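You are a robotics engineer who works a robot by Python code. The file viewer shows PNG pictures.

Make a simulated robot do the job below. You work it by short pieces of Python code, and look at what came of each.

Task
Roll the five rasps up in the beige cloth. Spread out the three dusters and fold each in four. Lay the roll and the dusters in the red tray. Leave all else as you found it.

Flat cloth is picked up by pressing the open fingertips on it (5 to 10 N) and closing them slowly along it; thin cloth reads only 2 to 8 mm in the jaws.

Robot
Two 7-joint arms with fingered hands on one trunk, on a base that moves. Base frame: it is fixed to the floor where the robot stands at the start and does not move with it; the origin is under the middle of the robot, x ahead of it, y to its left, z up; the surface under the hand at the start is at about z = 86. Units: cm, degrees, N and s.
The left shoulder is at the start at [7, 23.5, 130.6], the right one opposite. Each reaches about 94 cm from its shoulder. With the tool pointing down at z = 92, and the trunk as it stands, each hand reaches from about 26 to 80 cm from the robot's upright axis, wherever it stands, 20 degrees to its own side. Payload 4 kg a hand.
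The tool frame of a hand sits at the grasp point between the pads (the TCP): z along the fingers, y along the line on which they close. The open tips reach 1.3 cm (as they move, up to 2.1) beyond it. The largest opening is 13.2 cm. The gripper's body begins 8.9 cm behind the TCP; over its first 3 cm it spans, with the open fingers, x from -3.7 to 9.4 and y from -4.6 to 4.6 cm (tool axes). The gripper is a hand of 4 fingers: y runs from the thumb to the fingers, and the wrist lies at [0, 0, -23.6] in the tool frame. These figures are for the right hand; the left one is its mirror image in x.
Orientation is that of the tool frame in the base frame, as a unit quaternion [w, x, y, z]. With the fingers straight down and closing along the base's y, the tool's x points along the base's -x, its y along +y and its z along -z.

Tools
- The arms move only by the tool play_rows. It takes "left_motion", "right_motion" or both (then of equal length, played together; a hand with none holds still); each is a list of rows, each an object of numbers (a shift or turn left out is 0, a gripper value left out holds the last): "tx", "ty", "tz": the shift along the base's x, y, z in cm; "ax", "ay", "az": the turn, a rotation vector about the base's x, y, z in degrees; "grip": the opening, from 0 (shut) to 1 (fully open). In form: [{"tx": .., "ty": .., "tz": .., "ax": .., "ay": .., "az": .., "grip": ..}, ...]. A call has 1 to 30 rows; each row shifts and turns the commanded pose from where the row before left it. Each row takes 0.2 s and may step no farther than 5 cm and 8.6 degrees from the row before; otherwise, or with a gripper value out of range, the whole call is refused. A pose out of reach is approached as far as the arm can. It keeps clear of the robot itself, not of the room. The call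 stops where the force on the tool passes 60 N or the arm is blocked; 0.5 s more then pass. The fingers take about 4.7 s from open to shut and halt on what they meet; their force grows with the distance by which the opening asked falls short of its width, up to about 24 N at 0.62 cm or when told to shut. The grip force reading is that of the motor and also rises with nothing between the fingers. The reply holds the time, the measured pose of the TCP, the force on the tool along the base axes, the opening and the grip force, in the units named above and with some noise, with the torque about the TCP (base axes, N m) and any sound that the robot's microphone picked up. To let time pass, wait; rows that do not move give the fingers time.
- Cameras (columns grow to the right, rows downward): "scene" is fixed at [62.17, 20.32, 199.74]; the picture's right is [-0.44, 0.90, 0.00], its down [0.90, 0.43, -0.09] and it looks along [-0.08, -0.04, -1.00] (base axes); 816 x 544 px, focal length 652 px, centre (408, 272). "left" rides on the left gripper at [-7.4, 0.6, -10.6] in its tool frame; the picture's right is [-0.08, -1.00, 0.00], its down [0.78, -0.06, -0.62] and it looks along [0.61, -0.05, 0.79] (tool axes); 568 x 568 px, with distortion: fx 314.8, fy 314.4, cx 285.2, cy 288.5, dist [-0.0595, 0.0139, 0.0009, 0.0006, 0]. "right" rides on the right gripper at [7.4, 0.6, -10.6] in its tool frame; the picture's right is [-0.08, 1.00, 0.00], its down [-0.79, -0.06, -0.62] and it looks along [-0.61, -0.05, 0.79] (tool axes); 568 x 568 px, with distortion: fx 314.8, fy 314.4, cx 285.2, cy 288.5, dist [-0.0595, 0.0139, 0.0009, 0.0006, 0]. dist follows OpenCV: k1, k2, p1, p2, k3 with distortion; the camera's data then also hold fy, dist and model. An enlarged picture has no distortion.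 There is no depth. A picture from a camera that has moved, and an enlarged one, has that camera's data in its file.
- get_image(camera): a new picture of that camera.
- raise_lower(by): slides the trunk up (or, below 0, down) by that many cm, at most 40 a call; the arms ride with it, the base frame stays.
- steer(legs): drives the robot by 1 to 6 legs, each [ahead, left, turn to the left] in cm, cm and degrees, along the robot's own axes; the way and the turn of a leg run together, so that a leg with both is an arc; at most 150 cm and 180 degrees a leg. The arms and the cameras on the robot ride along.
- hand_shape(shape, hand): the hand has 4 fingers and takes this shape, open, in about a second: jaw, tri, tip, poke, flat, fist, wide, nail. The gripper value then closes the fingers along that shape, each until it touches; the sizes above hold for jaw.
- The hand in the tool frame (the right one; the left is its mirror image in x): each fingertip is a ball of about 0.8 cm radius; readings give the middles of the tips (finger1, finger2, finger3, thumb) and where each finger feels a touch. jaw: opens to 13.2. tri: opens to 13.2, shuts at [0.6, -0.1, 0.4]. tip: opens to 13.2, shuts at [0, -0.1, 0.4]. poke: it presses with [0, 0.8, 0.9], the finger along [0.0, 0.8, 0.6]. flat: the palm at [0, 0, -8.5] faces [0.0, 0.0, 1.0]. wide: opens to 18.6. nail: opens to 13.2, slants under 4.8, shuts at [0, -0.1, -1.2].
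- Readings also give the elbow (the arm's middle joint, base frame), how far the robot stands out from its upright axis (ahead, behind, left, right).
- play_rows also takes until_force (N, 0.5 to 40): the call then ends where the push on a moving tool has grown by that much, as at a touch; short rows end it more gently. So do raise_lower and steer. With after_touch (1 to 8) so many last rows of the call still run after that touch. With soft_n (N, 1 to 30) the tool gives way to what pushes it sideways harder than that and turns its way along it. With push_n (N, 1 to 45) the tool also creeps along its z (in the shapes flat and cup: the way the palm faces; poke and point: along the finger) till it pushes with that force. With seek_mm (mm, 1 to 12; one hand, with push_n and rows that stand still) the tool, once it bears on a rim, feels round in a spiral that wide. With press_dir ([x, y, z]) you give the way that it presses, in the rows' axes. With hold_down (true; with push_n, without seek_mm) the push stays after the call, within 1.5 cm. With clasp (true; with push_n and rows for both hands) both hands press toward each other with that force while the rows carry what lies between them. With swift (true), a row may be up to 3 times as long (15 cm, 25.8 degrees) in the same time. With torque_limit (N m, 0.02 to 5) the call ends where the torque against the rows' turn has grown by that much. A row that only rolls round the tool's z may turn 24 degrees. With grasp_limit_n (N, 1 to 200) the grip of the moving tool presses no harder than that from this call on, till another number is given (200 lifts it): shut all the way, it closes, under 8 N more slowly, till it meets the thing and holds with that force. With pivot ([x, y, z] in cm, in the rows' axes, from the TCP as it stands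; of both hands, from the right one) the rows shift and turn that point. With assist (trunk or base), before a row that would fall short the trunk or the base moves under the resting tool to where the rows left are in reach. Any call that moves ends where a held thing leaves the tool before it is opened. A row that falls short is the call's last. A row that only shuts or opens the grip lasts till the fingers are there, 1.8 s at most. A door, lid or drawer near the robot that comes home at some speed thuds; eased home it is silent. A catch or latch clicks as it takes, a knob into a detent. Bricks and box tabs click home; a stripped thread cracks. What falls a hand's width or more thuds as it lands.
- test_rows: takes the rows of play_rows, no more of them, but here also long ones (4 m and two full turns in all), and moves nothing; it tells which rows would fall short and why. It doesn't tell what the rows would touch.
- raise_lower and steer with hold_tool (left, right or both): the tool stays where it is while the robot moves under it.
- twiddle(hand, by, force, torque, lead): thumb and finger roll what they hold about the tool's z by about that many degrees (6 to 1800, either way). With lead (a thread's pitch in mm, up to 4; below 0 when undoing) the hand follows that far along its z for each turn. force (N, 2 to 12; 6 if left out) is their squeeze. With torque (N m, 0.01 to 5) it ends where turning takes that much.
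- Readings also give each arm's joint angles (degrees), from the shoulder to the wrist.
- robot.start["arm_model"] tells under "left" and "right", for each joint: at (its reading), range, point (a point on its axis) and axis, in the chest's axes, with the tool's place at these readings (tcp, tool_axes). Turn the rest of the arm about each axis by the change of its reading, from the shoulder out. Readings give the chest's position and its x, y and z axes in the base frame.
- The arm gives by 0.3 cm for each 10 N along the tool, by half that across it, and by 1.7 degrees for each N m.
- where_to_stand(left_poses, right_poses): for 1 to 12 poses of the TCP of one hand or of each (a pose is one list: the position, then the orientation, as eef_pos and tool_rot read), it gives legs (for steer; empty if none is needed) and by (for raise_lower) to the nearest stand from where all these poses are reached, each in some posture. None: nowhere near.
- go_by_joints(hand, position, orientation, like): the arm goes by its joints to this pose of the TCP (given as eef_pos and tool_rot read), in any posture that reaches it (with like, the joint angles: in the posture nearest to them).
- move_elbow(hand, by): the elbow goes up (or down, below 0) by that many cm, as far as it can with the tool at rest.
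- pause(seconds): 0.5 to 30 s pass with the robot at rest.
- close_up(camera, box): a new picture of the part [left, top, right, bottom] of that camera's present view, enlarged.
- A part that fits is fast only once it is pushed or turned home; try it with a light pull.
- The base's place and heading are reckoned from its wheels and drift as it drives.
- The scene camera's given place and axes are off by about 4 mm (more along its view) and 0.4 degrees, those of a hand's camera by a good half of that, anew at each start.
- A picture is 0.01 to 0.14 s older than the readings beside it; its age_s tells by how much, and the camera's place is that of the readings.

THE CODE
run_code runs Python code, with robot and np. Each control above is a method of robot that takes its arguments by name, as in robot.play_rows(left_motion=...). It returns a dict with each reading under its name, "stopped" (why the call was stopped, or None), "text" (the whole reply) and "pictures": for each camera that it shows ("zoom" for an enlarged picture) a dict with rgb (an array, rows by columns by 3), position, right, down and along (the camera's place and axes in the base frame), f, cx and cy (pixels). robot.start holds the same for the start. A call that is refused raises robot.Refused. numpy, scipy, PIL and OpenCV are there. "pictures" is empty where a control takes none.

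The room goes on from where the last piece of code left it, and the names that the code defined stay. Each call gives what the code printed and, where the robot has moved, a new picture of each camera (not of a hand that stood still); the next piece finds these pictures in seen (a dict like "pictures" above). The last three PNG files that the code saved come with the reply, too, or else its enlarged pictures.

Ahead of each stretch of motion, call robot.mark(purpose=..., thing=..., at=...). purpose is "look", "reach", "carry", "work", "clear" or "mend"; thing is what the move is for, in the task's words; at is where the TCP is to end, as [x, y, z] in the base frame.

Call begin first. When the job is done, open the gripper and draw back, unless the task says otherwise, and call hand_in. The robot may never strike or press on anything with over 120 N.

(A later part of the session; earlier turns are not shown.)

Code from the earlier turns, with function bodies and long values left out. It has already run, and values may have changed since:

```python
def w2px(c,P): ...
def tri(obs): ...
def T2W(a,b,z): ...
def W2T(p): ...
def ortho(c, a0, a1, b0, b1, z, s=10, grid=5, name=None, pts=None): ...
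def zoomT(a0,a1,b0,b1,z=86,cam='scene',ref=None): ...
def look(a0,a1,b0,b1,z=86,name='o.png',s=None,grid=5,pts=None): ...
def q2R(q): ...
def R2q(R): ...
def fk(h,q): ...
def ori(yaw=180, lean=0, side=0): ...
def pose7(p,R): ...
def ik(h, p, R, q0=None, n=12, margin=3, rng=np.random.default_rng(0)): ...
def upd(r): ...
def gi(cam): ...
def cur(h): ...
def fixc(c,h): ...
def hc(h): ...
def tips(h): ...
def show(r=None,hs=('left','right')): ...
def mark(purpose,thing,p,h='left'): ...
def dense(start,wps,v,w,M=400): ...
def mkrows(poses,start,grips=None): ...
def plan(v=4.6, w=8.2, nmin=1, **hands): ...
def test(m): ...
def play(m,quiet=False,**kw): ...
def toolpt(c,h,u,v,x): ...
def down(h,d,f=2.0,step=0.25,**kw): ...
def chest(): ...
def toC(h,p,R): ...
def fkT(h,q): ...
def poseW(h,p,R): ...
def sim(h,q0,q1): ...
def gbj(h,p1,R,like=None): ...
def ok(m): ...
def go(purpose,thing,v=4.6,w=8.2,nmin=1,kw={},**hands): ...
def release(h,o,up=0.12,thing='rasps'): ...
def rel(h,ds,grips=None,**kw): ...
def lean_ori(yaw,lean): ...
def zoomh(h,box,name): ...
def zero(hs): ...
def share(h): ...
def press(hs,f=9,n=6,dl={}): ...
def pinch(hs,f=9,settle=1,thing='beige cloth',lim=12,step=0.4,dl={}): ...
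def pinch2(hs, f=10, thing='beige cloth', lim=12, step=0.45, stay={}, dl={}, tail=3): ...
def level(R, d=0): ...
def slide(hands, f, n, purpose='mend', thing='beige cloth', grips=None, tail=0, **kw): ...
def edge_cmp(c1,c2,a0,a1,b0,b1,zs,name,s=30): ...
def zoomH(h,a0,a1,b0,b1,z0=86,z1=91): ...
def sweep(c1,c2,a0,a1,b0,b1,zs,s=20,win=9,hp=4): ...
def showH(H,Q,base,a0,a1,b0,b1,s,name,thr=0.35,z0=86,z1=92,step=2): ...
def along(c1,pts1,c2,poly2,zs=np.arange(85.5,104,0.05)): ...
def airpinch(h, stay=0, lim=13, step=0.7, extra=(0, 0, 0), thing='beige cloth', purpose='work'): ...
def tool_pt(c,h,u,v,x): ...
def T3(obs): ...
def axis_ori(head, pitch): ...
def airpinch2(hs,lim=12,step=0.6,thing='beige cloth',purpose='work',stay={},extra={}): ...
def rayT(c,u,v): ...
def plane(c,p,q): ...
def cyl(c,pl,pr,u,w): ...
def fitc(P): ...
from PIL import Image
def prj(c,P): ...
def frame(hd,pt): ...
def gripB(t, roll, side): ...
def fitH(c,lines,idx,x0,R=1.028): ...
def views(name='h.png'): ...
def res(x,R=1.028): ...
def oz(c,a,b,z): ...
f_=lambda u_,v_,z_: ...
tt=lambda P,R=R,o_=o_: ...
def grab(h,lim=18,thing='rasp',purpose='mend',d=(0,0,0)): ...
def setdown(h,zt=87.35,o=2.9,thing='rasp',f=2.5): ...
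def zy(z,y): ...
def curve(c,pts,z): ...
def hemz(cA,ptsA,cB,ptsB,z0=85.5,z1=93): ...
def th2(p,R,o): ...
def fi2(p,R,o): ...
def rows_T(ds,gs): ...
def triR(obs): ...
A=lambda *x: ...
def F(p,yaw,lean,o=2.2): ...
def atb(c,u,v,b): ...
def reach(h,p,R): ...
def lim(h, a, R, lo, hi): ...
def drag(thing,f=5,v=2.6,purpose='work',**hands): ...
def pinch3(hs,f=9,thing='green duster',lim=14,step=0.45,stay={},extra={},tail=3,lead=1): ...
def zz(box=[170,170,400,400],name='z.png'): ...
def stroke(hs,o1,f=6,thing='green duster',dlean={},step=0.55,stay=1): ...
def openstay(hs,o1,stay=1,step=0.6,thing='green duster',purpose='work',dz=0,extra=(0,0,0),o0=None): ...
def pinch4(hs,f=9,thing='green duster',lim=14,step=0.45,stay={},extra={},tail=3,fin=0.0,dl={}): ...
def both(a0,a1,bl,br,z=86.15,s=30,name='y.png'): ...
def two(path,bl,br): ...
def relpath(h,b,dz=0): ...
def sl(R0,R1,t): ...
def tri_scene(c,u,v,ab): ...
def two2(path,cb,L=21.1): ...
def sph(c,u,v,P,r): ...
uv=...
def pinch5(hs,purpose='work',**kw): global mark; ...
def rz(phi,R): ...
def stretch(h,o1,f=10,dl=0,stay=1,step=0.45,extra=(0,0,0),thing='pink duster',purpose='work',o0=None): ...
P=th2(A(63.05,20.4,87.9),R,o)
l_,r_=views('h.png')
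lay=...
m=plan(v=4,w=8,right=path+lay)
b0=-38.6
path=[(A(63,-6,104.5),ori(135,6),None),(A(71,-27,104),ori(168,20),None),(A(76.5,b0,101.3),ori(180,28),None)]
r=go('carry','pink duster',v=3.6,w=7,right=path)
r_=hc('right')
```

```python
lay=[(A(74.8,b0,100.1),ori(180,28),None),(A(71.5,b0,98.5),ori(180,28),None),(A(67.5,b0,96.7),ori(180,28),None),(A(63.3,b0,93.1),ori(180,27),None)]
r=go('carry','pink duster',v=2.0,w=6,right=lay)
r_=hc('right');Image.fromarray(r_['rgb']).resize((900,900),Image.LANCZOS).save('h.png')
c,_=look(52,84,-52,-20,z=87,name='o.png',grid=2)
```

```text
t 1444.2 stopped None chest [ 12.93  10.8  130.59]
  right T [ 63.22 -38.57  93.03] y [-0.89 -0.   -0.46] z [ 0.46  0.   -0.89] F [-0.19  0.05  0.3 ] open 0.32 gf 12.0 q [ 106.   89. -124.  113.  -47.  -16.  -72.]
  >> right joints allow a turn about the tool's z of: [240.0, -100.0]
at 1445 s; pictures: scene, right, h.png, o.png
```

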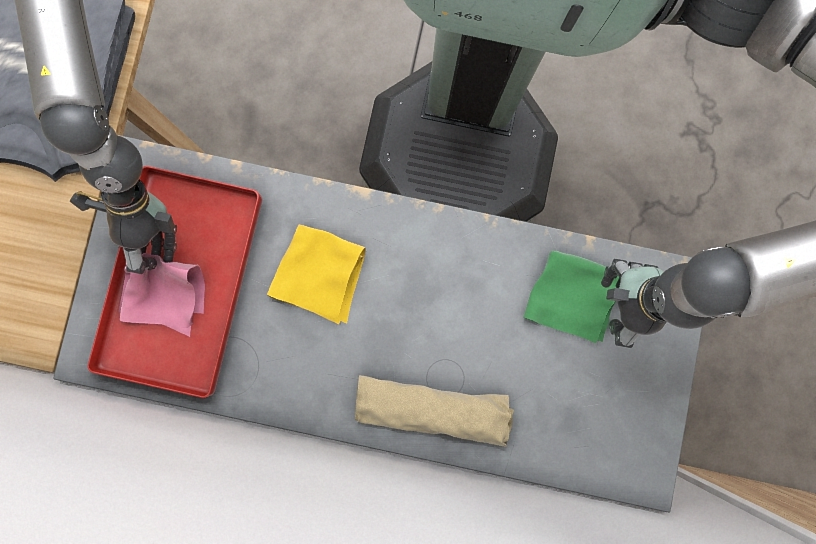

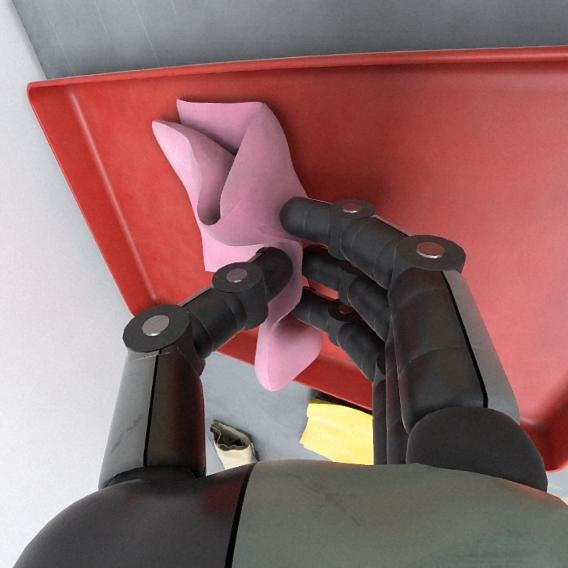

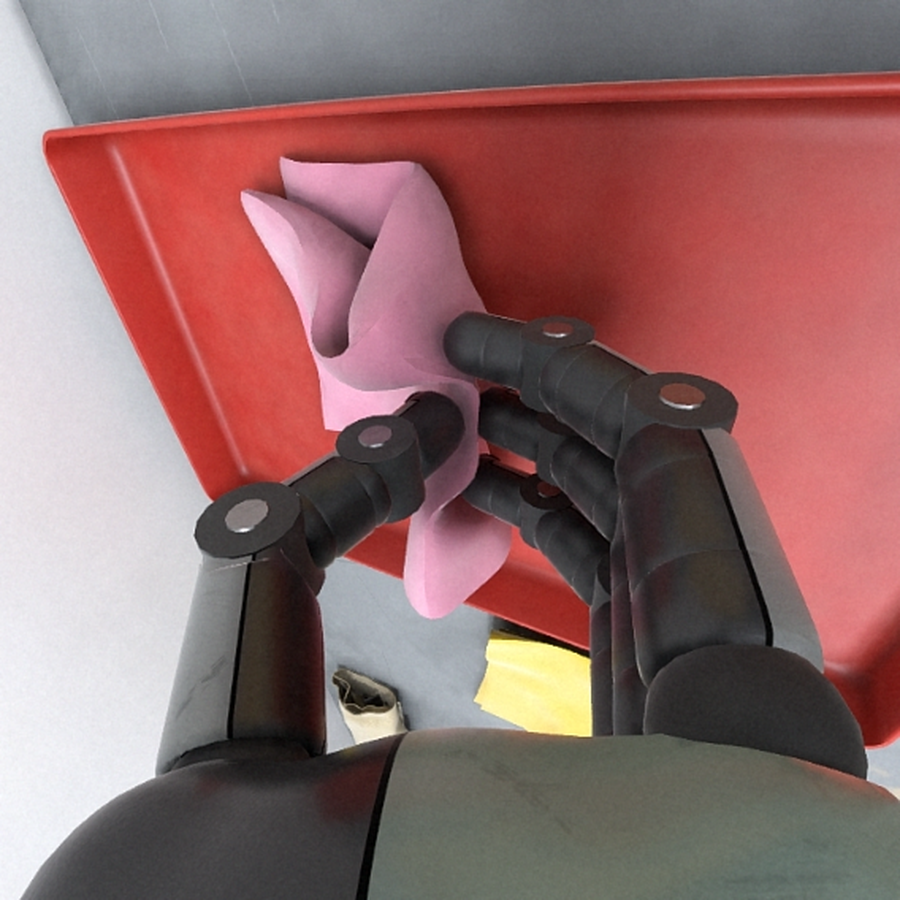

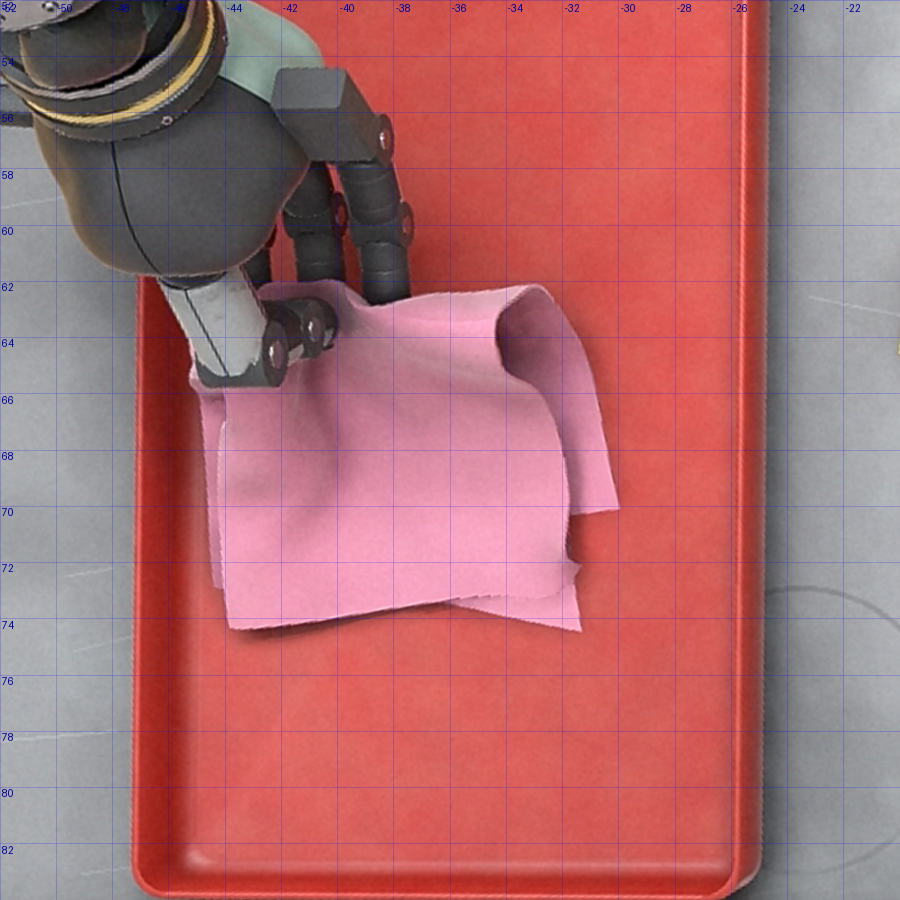

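```python
r=go('carry','pink duster',v=1.8,w=6,right=[(A(60.8,b0,90.8),ori(180,24),None),(A(58.2,b0,88.8),ori(180,20),None)])
W=relpath('right',b0,0.6);print([(p.round(1),o) for p,_,o in W])
r=go('clear','pink duster',v=1.2,w=5,right=W);print(tips('right'))
p,R=cur('right')
r=go('clear','pink duster',v=3,w=8,right=[(p+A(-0.2,0,3),ori(180,4),3.6),(A(53,-31,97),ori(180,2),3.6)])
r_=hc('right');Image.fromarray(r_['rgb']).resize((900,900),Image.LANCZOS).save('h.png')
c,_=look(44,84,-52,-2,z=87,name='o.png',grid=2)
```

```text
t 1446.3 stopped None chest [ 12.93  10.81 130.59]
  right T [ 58.25 -38.64  88.8 ] y [-0.94  0.   -0.34] z [ 0.34 -0.   -0.94] F [-0.07  0.12  0.5 ] open 0.32 gf 11.8 q [ 102.   89. -125.  113.  -50.  -16.  -71.]
  >> right joints allow a turn about the tool's z of: [240.0, -100.0]
[(array([ 56.6, -38.6,  89. ]), 2.2), (array([ 55.1, -38.6,  88.9]), 3.6), (array([ 53.6, -38.6,  88.9]), 3.6)]
t 1447.9 stopped None chest [ 12.94  10.8  130.59]
  right T [ 53.65 -38.65  88.91] y [-1.    0.   -0.09] z [ 0.09  0.   -1.  ] F [-0.22  0.36  0.6 ] open 3.62 gf 0.1 q [ 103.   85. -123.  111.  -66.   -8.  -66.]
  >> right joints allow a turn about the tool's z of: [230.0, -100.0]
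[[ 51.13 -40.9   88.22]
 [ 51.09 -38.64  88.23]
 [ 51.11 -36.41  88.14]
 [ 56.39 -38.71  88.8 ]]
t 1449.7 stopped None chest [ 12.95  10.85 130.59]
  right T [ 52.95 -30.98  97.05] y [-1.   -0.   -0.04] z [ 0.04 -0.   -1.  ] F [-0.36 -0.22  0.5 ] open 3.64 gf 0.1 q [ 108.   79. -113.  123.  -82.   -2.  -46.]
  >> right joints allow a turn about the tool's z of: [220.0, -120.0]
at 1450 s; pictures: scene, right, h.png, o.png
```

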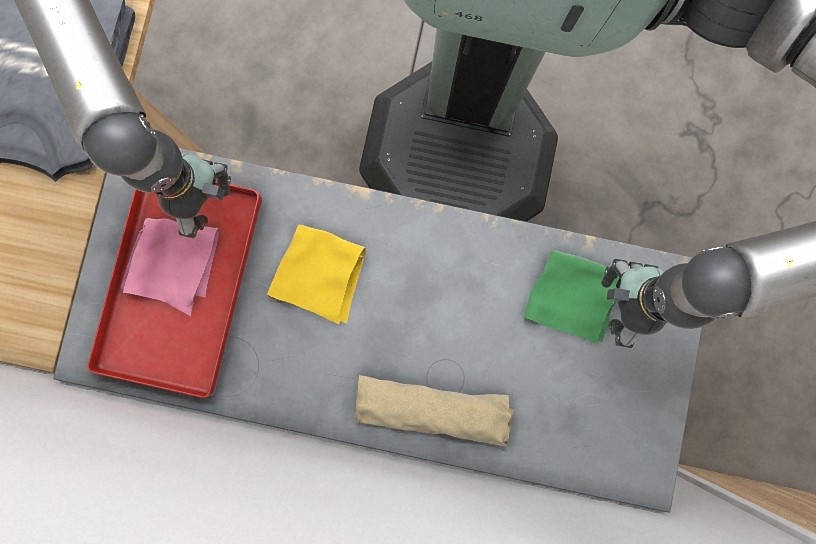

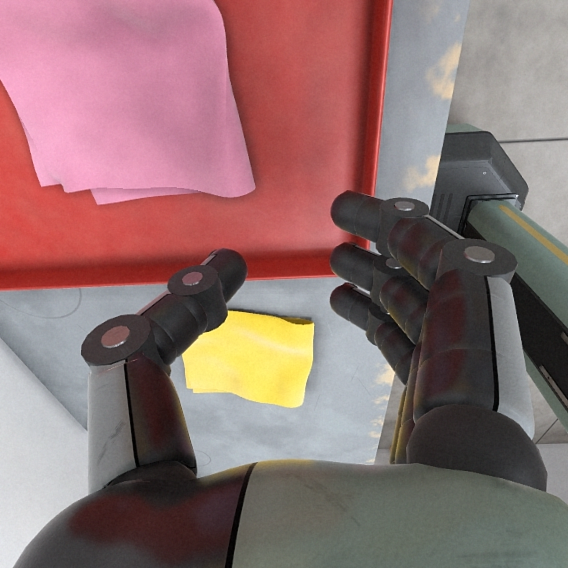

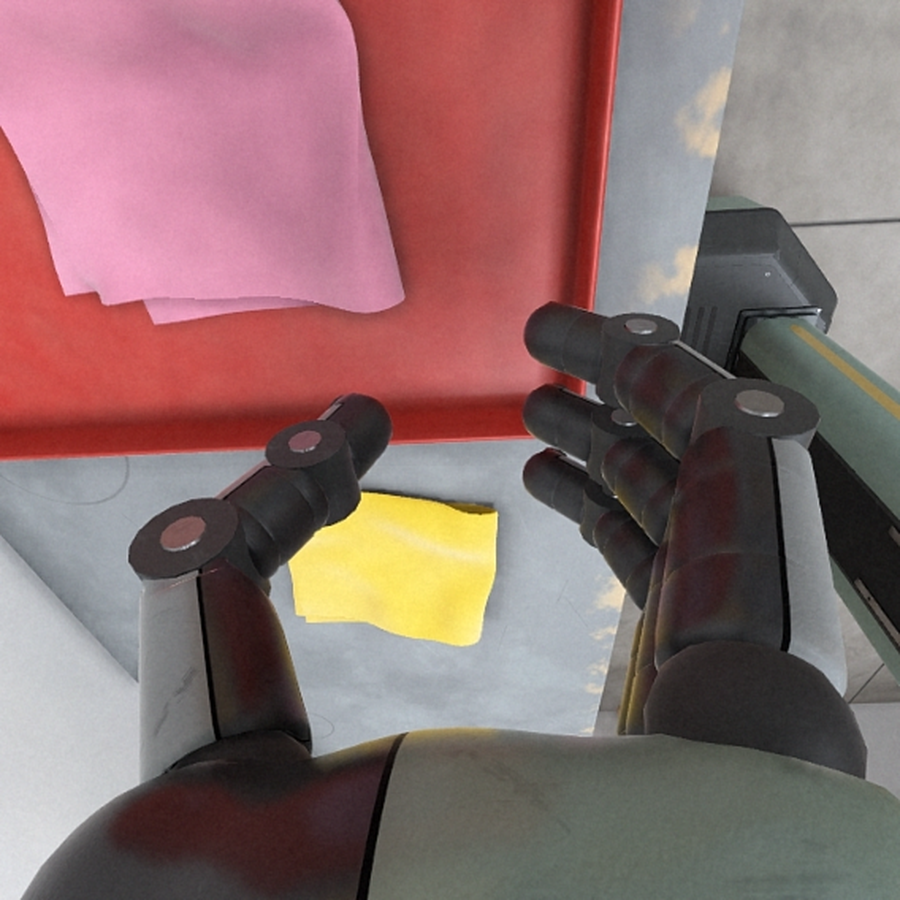

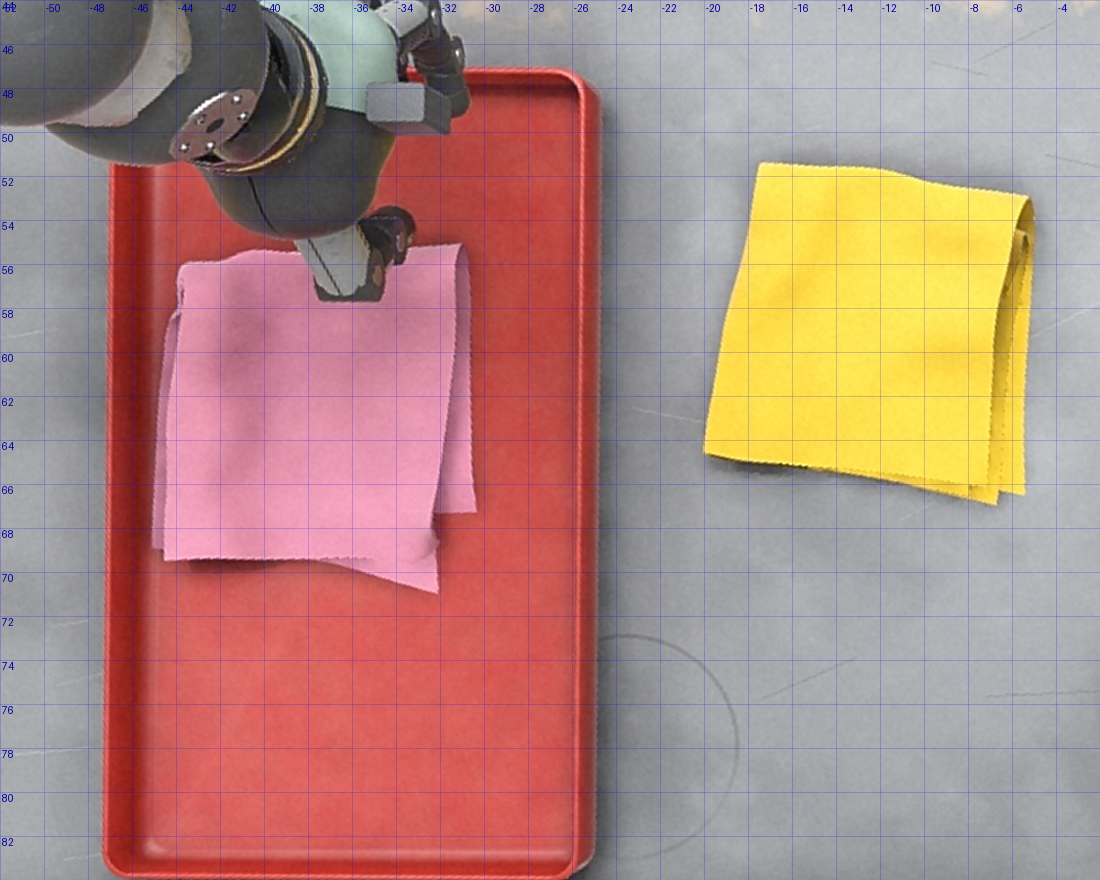

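```python
am=robot.start['arm_model']['right'];print([j['range'] for j in am['joints']] if 'joints' in am else am)
o=5.6
for lean in (30,36,42):
    W=[(th2(A(56.8,-12.3,91),ori(176,-4),o),ori(176,-4),o),(th2(A(56.8,-12.3,88),ori(176,-4),o),ori(176,-4),o),(th2(A(42.7,-13,88),ori(180,-4),o),ori(180,-4),o)]
    W+=[(th2(A(42.7,-13,88),ori(180,l),o),ori(180,l),o) for l in (10,22,lean)]
    W+=[(th2(A(42.7,-13,88),ori(180,lean),1),ori(180,lean),1),(A(44,-14,100),ori(180,25),1)]
    m=plan(v=4.6,w=8,right=W);print(lean,ok(m))
```

```text
{'at': [113.1, -0.97, -109.68, 92.15, -68.8, 22.0, 93.13], 'range': [[-66.0, 170.0], [-23.0, 147.0], [-147.0, 147.0], [2.0, 144.0], [-84.0, 84.0], [-115.0, 115.0], [-172.0, 172.0]], 'point': [[6.62, -16.49, 0.01], [6.62, -23.82, 0.0], [16.19, -23.65, 4.12], [38.9, -20.3, 12.73], [44.15, 6.22, 4.74], [47.14, 6.44, -2.51], [47.19, 6.48, -8.01]], 'axis': [[0.0, -1.0, -0.002], [0.395, 0.0019, -0.9187], [0.9186, 0.0161, 0.395], [-0.3771, 0.335, 0.8635], [0.9224, 0.0514, 0.3829], [-0.0582, 0.9983, 0.0062], [0.0087, 0.0067, -0.9999]], 'slides': [False, False, False, False, False, False, False], 'tcp': [47.35, 6.6, -26.15], 'tool_axes': [[-1.0, -0.0035, -0.0087], [-0.0035, 1.0, 0.0066], [0.0087, 0.0067, -0.9999]]}
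TEST 18 right hand would fall short: row 10, 11, 12, 13, 14, 17, 18 (row 10: joint 4, 5 at its end (1 is at the shoulder); short by 0.9 cm and 3.0 degrees; the last pose is in reach with the trunk moved by 15.0 cm; with assist the robot looks for a place from which the rows are in reach)
right fingertips at the last pose, as now bent (base frame): [[43.9, -4.1, 98.7], [43.3, -1.9, 98.7], [42.8, 0.3, 98.7], [47.9, -0.8, 101.2]]
30 False
TEST 19 right hand would fall short: row 10, 11, 12, 13, 14, 15 (row 10: joint 4 at its end (1 is at the shoulder); short by 1.0 cm and 2.0 degrees; the last pose is in reach with the trunk moved by 15.0 cm; with assist the robot looks for a place from which the rows are in reach)
right fingertips at the last pose, as now bent (base frame): [[43.9, -4.2, 98.8], [43.3, -1.9, 98.8], [42.8, 0.3, 98.8], [47.9, -0.8, 101.2]]
36 False
TEST 20 right hand would fall short: row 10, 11, 12, 13, 14, 15, 16 (row 10: joint 4 at its end (1 is at the shoulder); short by 1.0 cm and 2.0 degrees; the last pose is in reach with the trunk moved by 15.0 cm; with assist the robot looks for a place from which the rows are in reach)
right fingertips at the last pose, as now bent (base frame): [[43.9, -4.2, 98.8], [43.3, -1.9, 98.8], [42.8, 0.3, 98.8], [47.9, -0.8, 101.2]]
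42 False
at 1450 s; pictures: scene
```

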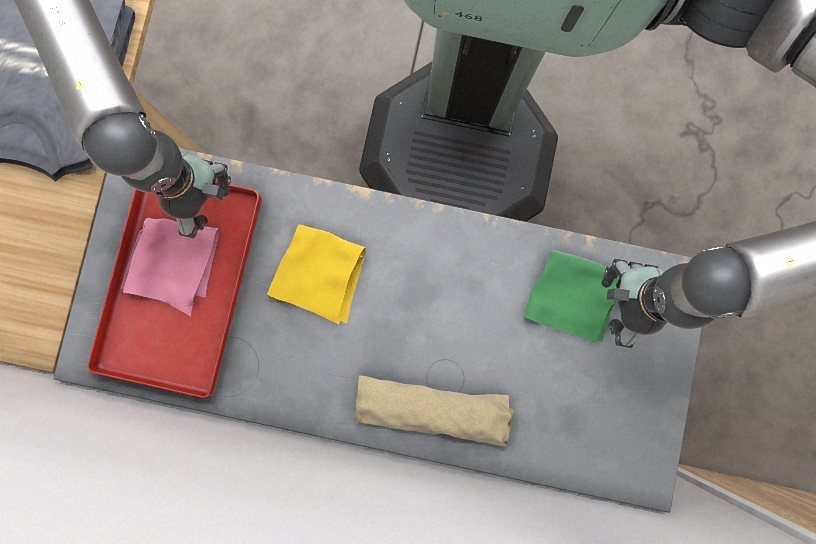

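```python
o=5.6
def edgeway(lean,dz,b=-13):
    D=A(0,0,-dz)
    W=[(th2(A(56.8,-12.3,91),ori(176,-4),o),ori(176,-4),o),(th2(A(56.8,-12.3,88),ori(176,-4),o),ori(176,-4),o),(th2(A(42.7,b,88),ori(180,-4),o),ori(180,-4),o)]
    W+=[(th2(A(42.7,b,88),ori(180,l),o),ori(180,l),o) for l in (10,22,lean)]
    W+=[(th2(A(42.7,b,88),ori(180,lean),1),ori(180,lean),1),(A(45,b-1,93),ori(180,lean-6),1),(A(52,b-4,102),ori(180,22),1),(A(78,-38,101),ori(180,22),1),(A(66,-38,89.5),ori(180,20),1)]
    return [(p+D,R,g) for p,R,g in W]
for dz in (8,11,14):
  for lean in (32,42):
    m=plan(v=4.6,w=8,right=edgeway(lean,dz));print(dz,lean,ok(m))
```

```text
TEST 32 right hand would fall short: row 9, 10, 11, 12, 13, 14, 15, 16 (row 9: joint 4 at its end (1 is at the shoulder); short by 6.2 cm and 4.0 degrees; another posture of the arm reaches the last pose; with assist the robot looks for a place from which the rows are in reach)
right fingertips at the last pose, as now bent (base frame): [[70.8, -22.4, 80.5], [70.2, -20.1, 80.5], [69.7, -17.9, 80.5], [75.0, -19.0, 82.4]]
8 32 False
TEST 33 right hand would fall short: row 7, 8, 9, 10, 11, 12, 13 (row 7: the arm can't take that pose from this posture; short by 0.4 cm and 6.0 degrees; another posture of the arm reaches the last pose; with assist the robot looks for a place from which the rows are in reach)
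right fingertips at the last pose, as now bent (base frame): [[70.8, -22.4, 80.5], [70.3, -20.1, 80.5], [69.7, -17.9, 80.5], [75.0, -19.0, 82.5]]
8 42 False
11 32 True
TEST 33 right hand would fall short: row 10 (row 10: joint 4 at its end (1 is at the shoulder); short by 3.1 cm and 3.0 degrees; another posture of the arm reaches the last pose; with assist the robot looks for a place from which the rows are in reach)
right fingertips at the last pose, as now bent (base frame): [[70.8, -22.4, 77.5], [70.2, -20.1, 77.5], [69.7, -17.9, 77.5], [75.0, -19.0, 79.4]]
11 42 False
14 32 True
14 42 True
at 1450 s; pictures: scene
```

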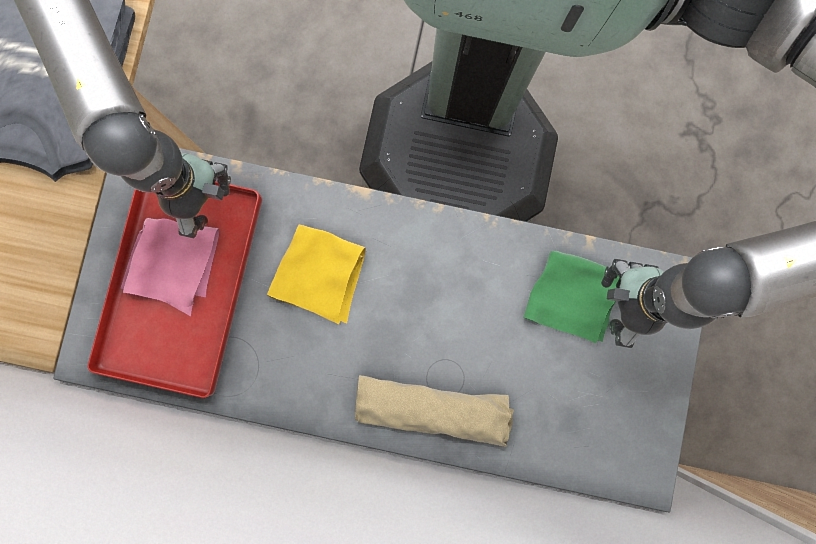

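```python
mark('reach','yellow duster',cur('right')[0],'right')
r=upd(robot.raise_lower(by=14,hold_tool='both'));show(r,['left','right'])
o=5.6;R=ori(175,-3)
r=go('reach','yellow duster',v=3.5,w=7,right=[(th2(A(56.5,-17,94),ori(177,-1),o),ori(177,-1),o),(th2(A(56.7,-12.4,89.6),R,o),R,o)])
print(tips('right'));zero(['right'])
r_=hc('right');ortho(r_,44,70,-24,0,87,s=36,grid=2,name='z.png',pts=[t[:2] for t in tips('right')])
```

```text
t 1452.5 stopped None chest [ 13.04  10.86 144.32]
  left T [ 54.98  35.74 100.04] y [-1.   -0.04 -0.  ] z [ 0. -0. -1.] F [-0.37  0.19  0.  ] open 4.33 gf 0.0 q [ 101.   48. -131.  119.  -57.   -9.  -23.]
  right T [ 52.97 -30.94  96.98] y [-1.   -0.   -0.03] z [ 0.03  0.   -1.  ] F [-0.46  0.21  0.5 ] open 3.64 gf 0.0 q [  93.   72. -125.  113.  -58.  -12.  -53.]
t 1455.1 stopped None chest [ 13.09  10.96 144.6 ]
  right T [ 52.98 -12.11  90.22] y [-0.99  0.09  0.06] z [-0.06 -0.   -1.  ] F [-0.53 -0.08  0.7 ] open 5.54 gf 0.1 q [  77.   41. -117.  106.  -59.  -16.  -22.]
  >> right joints allow a turn about the tool's z of: [200.0, -160.0]
[[ 49.22 -14.09  89.92]
 [ 49.46 -11.79  89.92]
 [ 49.59  -9.57  89.94]
 [ 56.66 -12.37  89.7 ]]
at 1455 s; pictures: scene, right, z.png
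```

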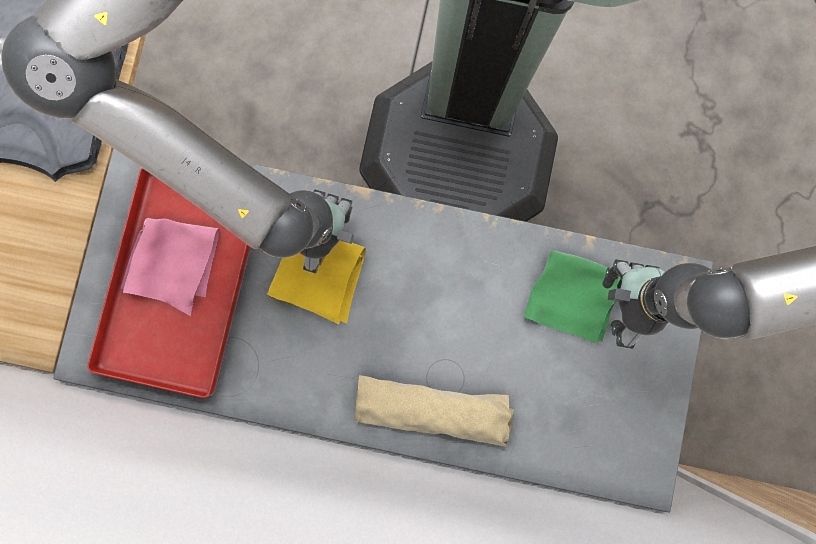

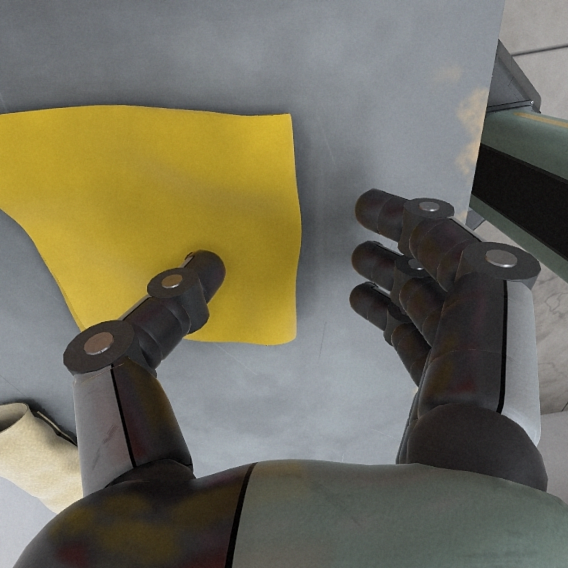

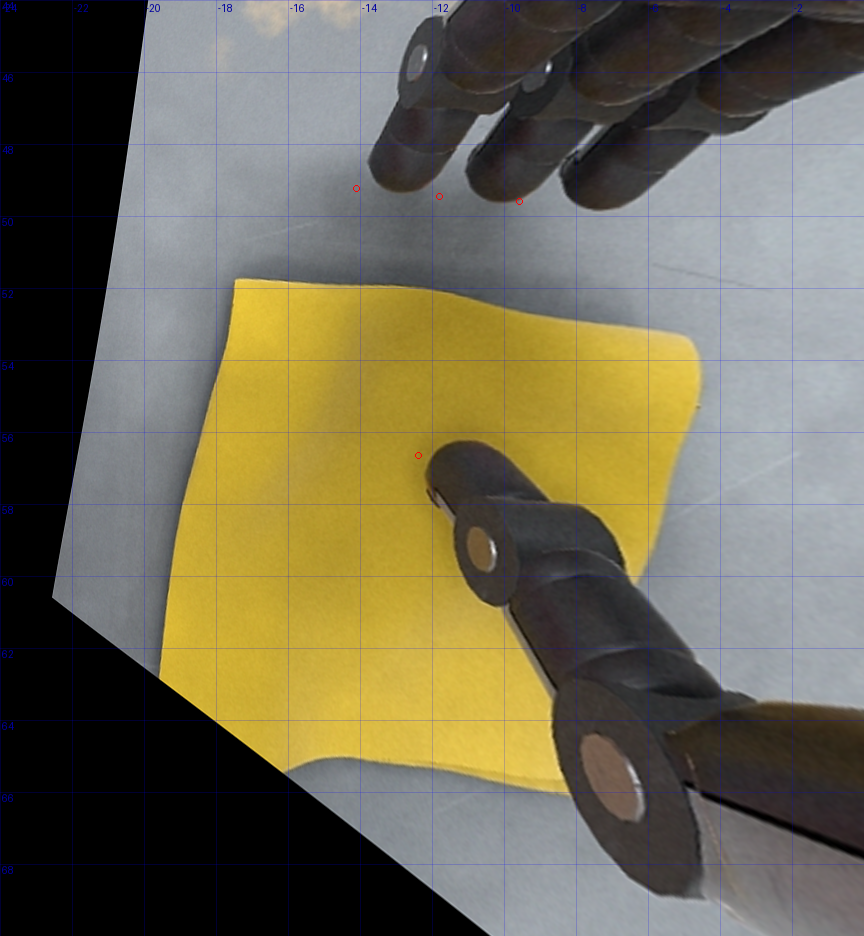

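```python
mark('carry','yellow duster',cur('right')[0]-A(0,0,2),'right')
r=rel('right',[(0.1,0,-0.7),(0.1,0,-0.7),(0,0,-0.45)])
r=press(['right'],9,6);print(tips('right'))
p,R=cur('right');t=tips('right')[3]
r=drag('yellow duster',f=9,v=1.4,purpose='carry',right=[(p[0]-7,p[1]-0.2,177)]);print(tips('right'))
r_=hc('right');ortho(r_,36,62,-24,0,87,s=36,grid=2,name='z.png',pts=[t[:2] for t in tips('right')])
c,_=look(36,72,-30,6,z=87,name='o.png',grid=2)
```

```text
t 1456.1 stopped None chest [ 13.09  10.95 144.6 ]
  right T [ 53.18 -12.07  88.38] y [-0.99  0.09  0.06] z [-0.06 -0.   -1.  ] F [-0.48 -0.29  0.9 ] open 5.54 gf 0.0 q [  75.   40. -117.  103.  -57.  -17.  -24.]
  >> right joints allow a turn about the tool's z of: [200.0, -160.0]
right thumb share,F,x (1.04, 8.9, 0.1) z 87.77000000000001 tips z [0.51 0.43 0.47 0.31] [0.06, -0.45, -0.04] None
[[ 49.49 -14.05  87.44]
 [ 49.63 -11.76  87.51]
 [ 49.87  -9.53  87.45]
 [ 56.93 -12.33  87.29]]
t 1459.5 stopped None chest [ 13.04  10.97 144.62]
  right T [ 46.35 -12.23  87.74] y [-1.    0.05  0.04] z [-0.04 -0.01 -1.  ] F [1.19 0.23 5.7 ] open 5.47 gf 0.0 q [  71.   43. -120.  114.  -56.  -27.  -21.]
  >> right joints allow a turn about the tool's z of: [200.0, -160.0]
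[[ 42.67 -14.34  87.4 ]
 [ 42.74 -12.04  87.45]
 [ 42.89  -9.81  87.38]
 [ 49.95 -12.36  87.28]]
at 1460 s; pictures: scene, right, z.png, o.png
```

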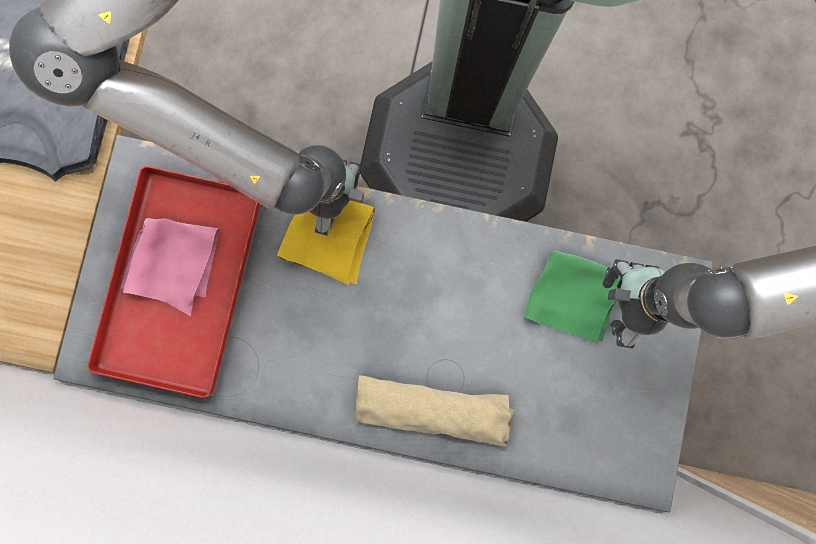

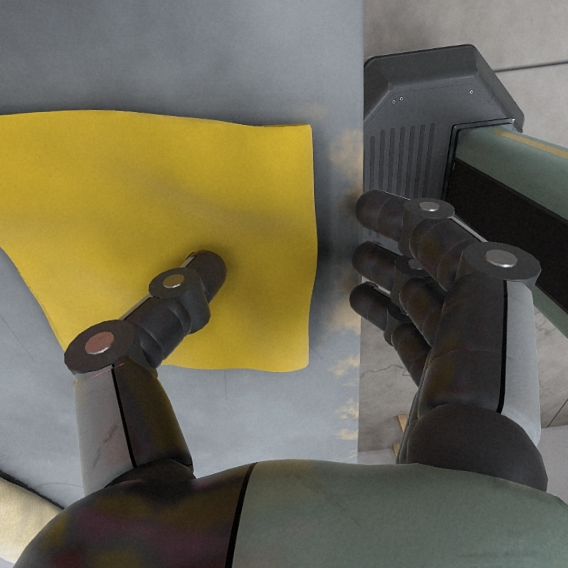

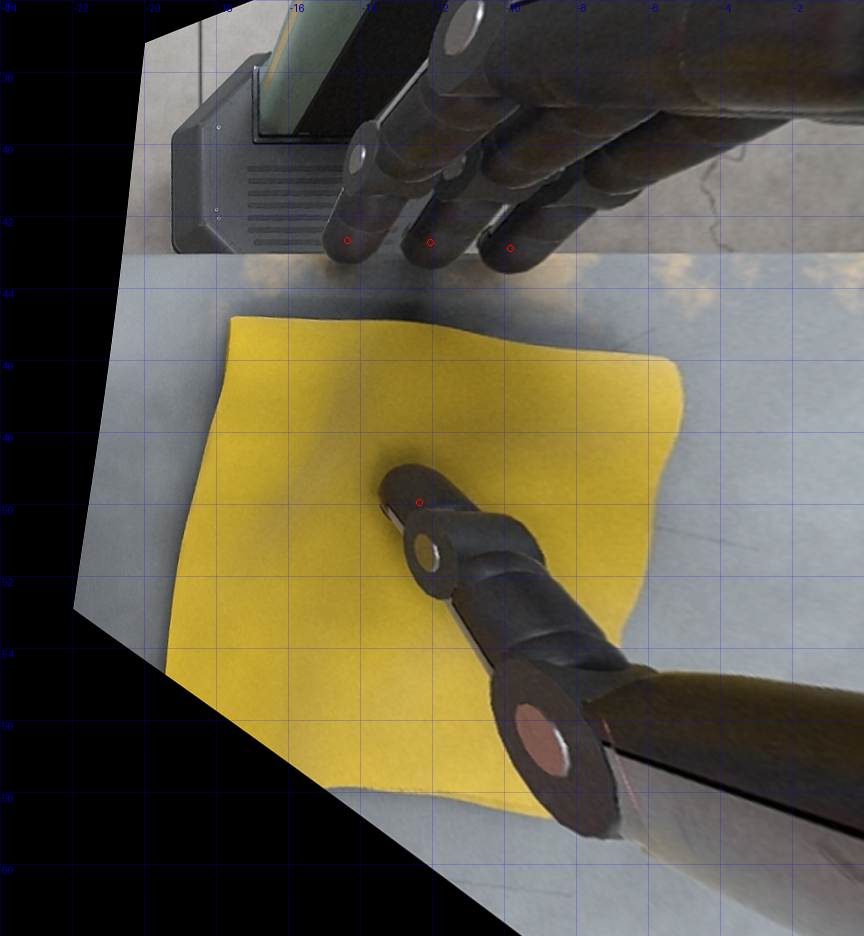

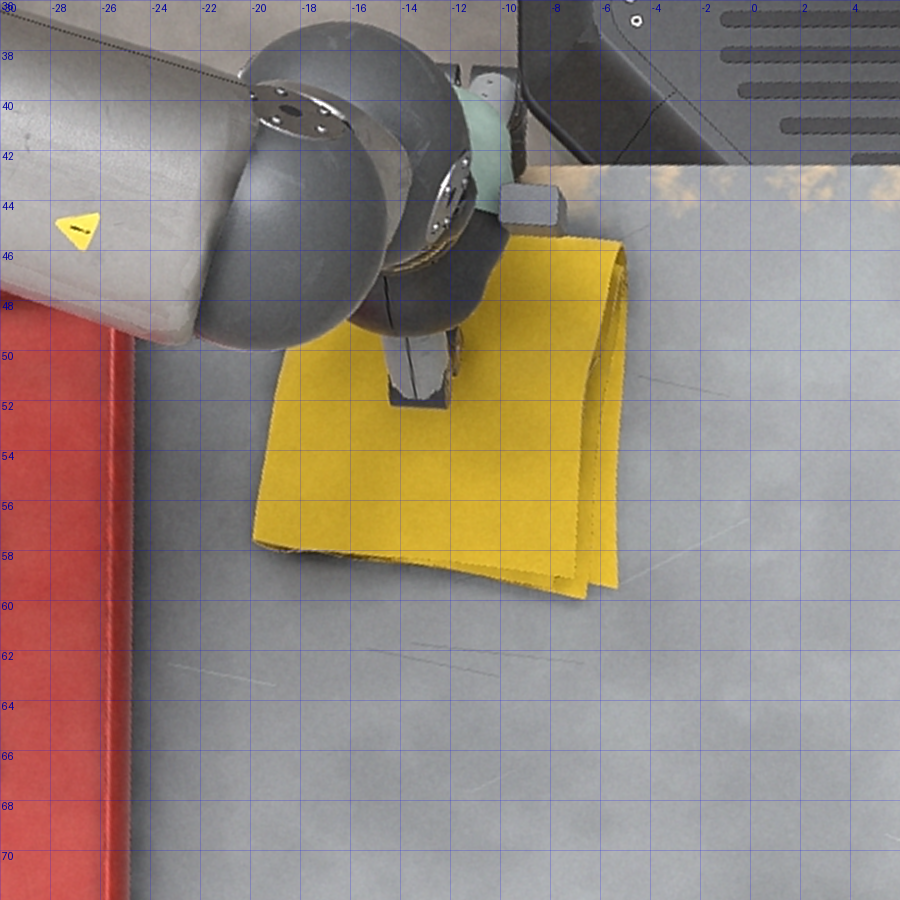

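```python
p,R=cur('right')
r=drag('yellow duster',f=8,v=1.3,purpose='carry',right=[(p[0]-6.5,p[1]-0.2,178)]);print(tips('right'))
r_=hc('right');ortho(r_,32,58,-24,0,86,s=36,grid=2,name='z.png',pts=[t[:2] for t in tips('right')])
Image.fromarray(r_['rgb']).resize((900,900),Image.LANCZOS).save('h.png')
l_=hc('left');P=T2W(A(41,-8,86));uv=w2px(l_,P[None])[0];print(uv)
zl=zoomh('left',[int(uv[0])-50,int(uv[1])-50,int(uv[0])+50,int(uv[1])+50],'z2.png')
```

```text
t 1461.6 stopped None chest [ 13.02  10.98 144.62]
  right T [ 39.86 -12.39  87.75] y [-1.    0.03  0.04] z [-0.04 -0.01 -1.  ] F [ 1.72 -0.11  8.  ] open 5.54 gf 0.1 q [  68.   46. -122.  122.  -55.  -35.  -19.]
  >> right joints allow a turn about the tool's z of: [200.0, -160.0]
[[ 36.21 -14.57  87.4 ]
 [ 36.23 -12.27  87.46]
 [ 36.35 -10.03  87.4 ]
 [ 43.65 -12.43  87.21]]
Traceback (most recent call last):
  File "code564", line 5, in <module>
    l_=hc('left');P=T2W(A(41,-8,86));uv=w2px(l_,P[None])[0];print(uv)
                    ~~~^^^^^^^^^^^^^
TypeError: T2W() missing 2 required positional arguments: 'b' and 'z'
at 1462 s; pictures: scene, right, z.png, h.png
```

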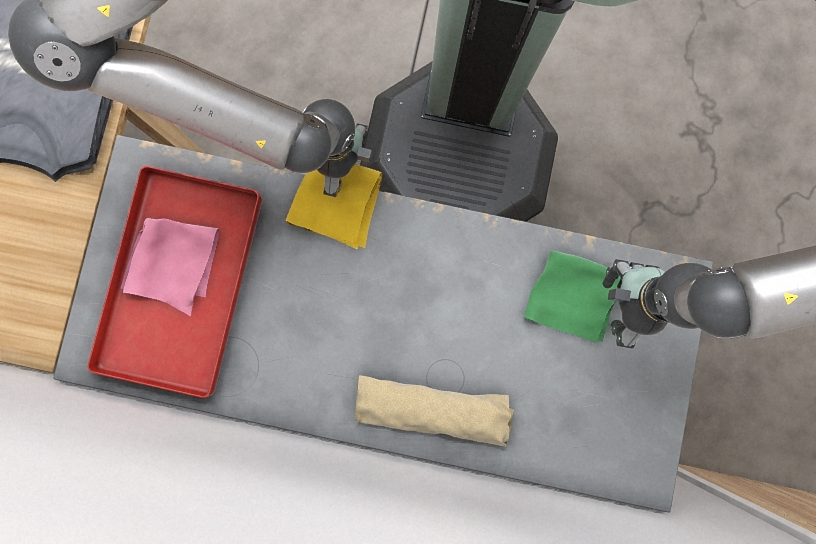

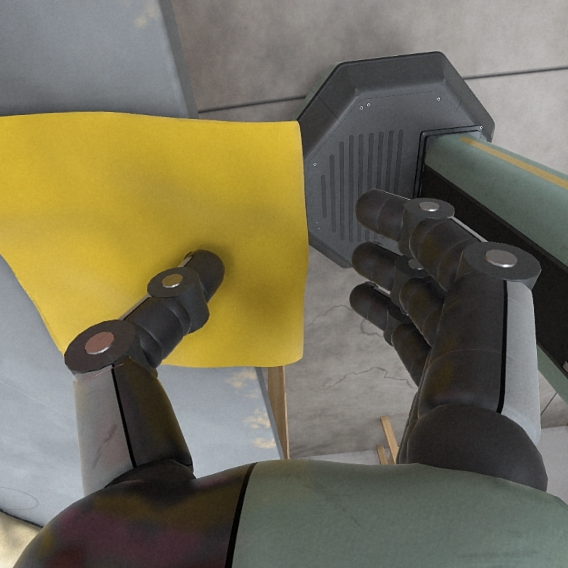

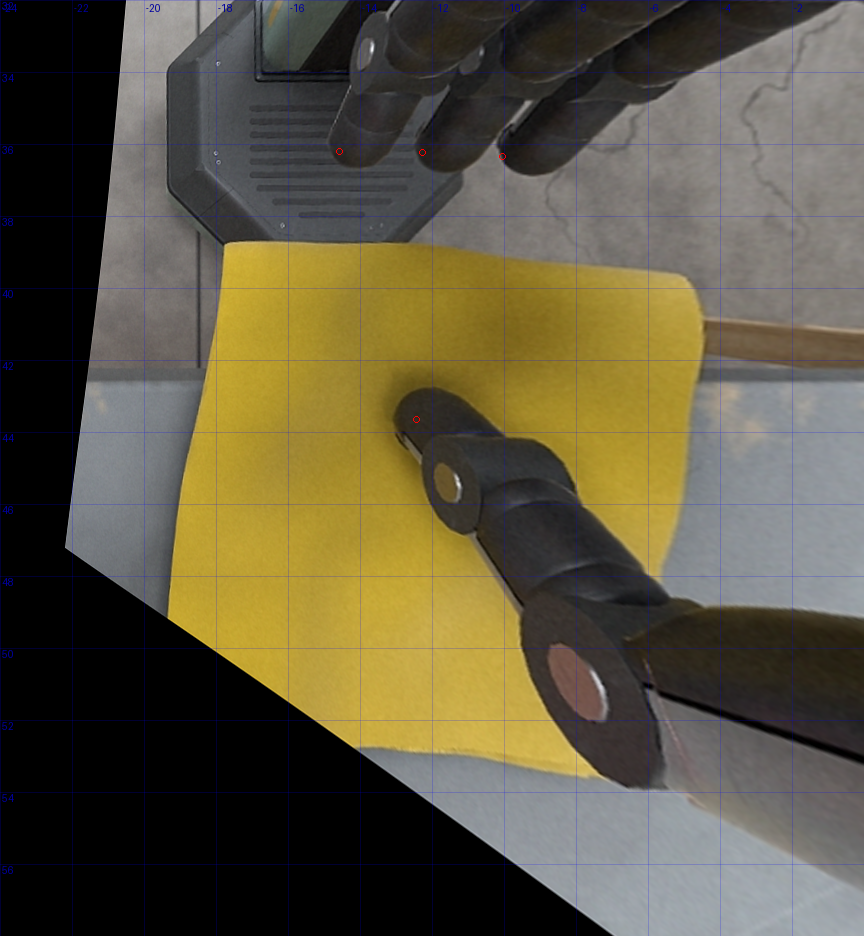

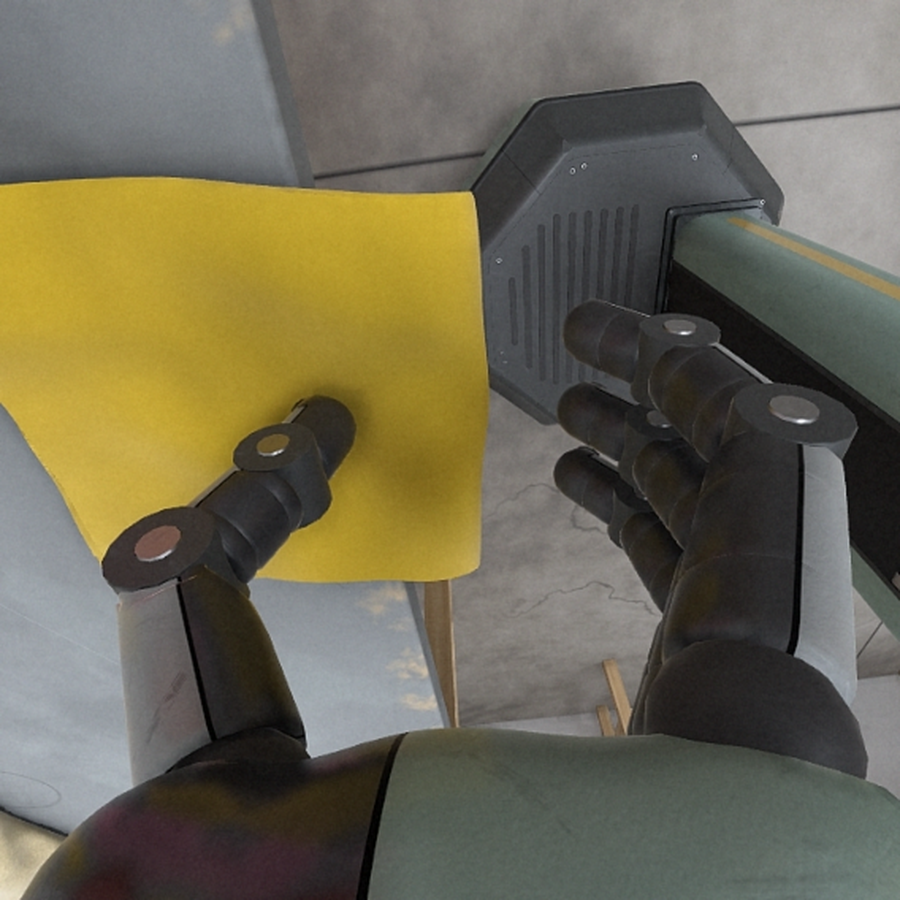

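```python
o=5.6;t=tips('right')[3]
W=[(th2(A(43.65-0.75*l/36,t[1],87.42+0.1*l/36),ori(178,l),o),ori(178,l),o) for l in (6,16,26,36)]
r=go('reach','yellow duster',v=2.0,w=6,right=W);print(tips('right'))
r_=hc('right');Image.fromarray(r_['rgb']).resize((900,900),Image.LANCZOS).save('h.png')
c,_=look(30,60,-26,4,z=87,name='o.png',grid=2)
```

```text
t 1464.3 stopped None chest [ 12.93  10.92 144.53]
  right T [ 39.49 -12.39  85.45] y [-0.82  0.03 -0.57] z [ 0.57  0.01 -0.82] F [-0.41 -0.    0.6 ] open 5.56 gf 0.1 q [  37.   42. -142.  117.   83.  -59. -127.]
  >> right joints allow a turn about the tool's z of: [310.0, -40.0]
[[ 36.83 -14.58  82.95]
 [ 36.79 -12.28  83.03]
 [ 36.89 -10.05  83.07]
 [ 42.84 -12.42  87.32]]
at 1464 s; pictures: scene, right, h.png, o.png
```

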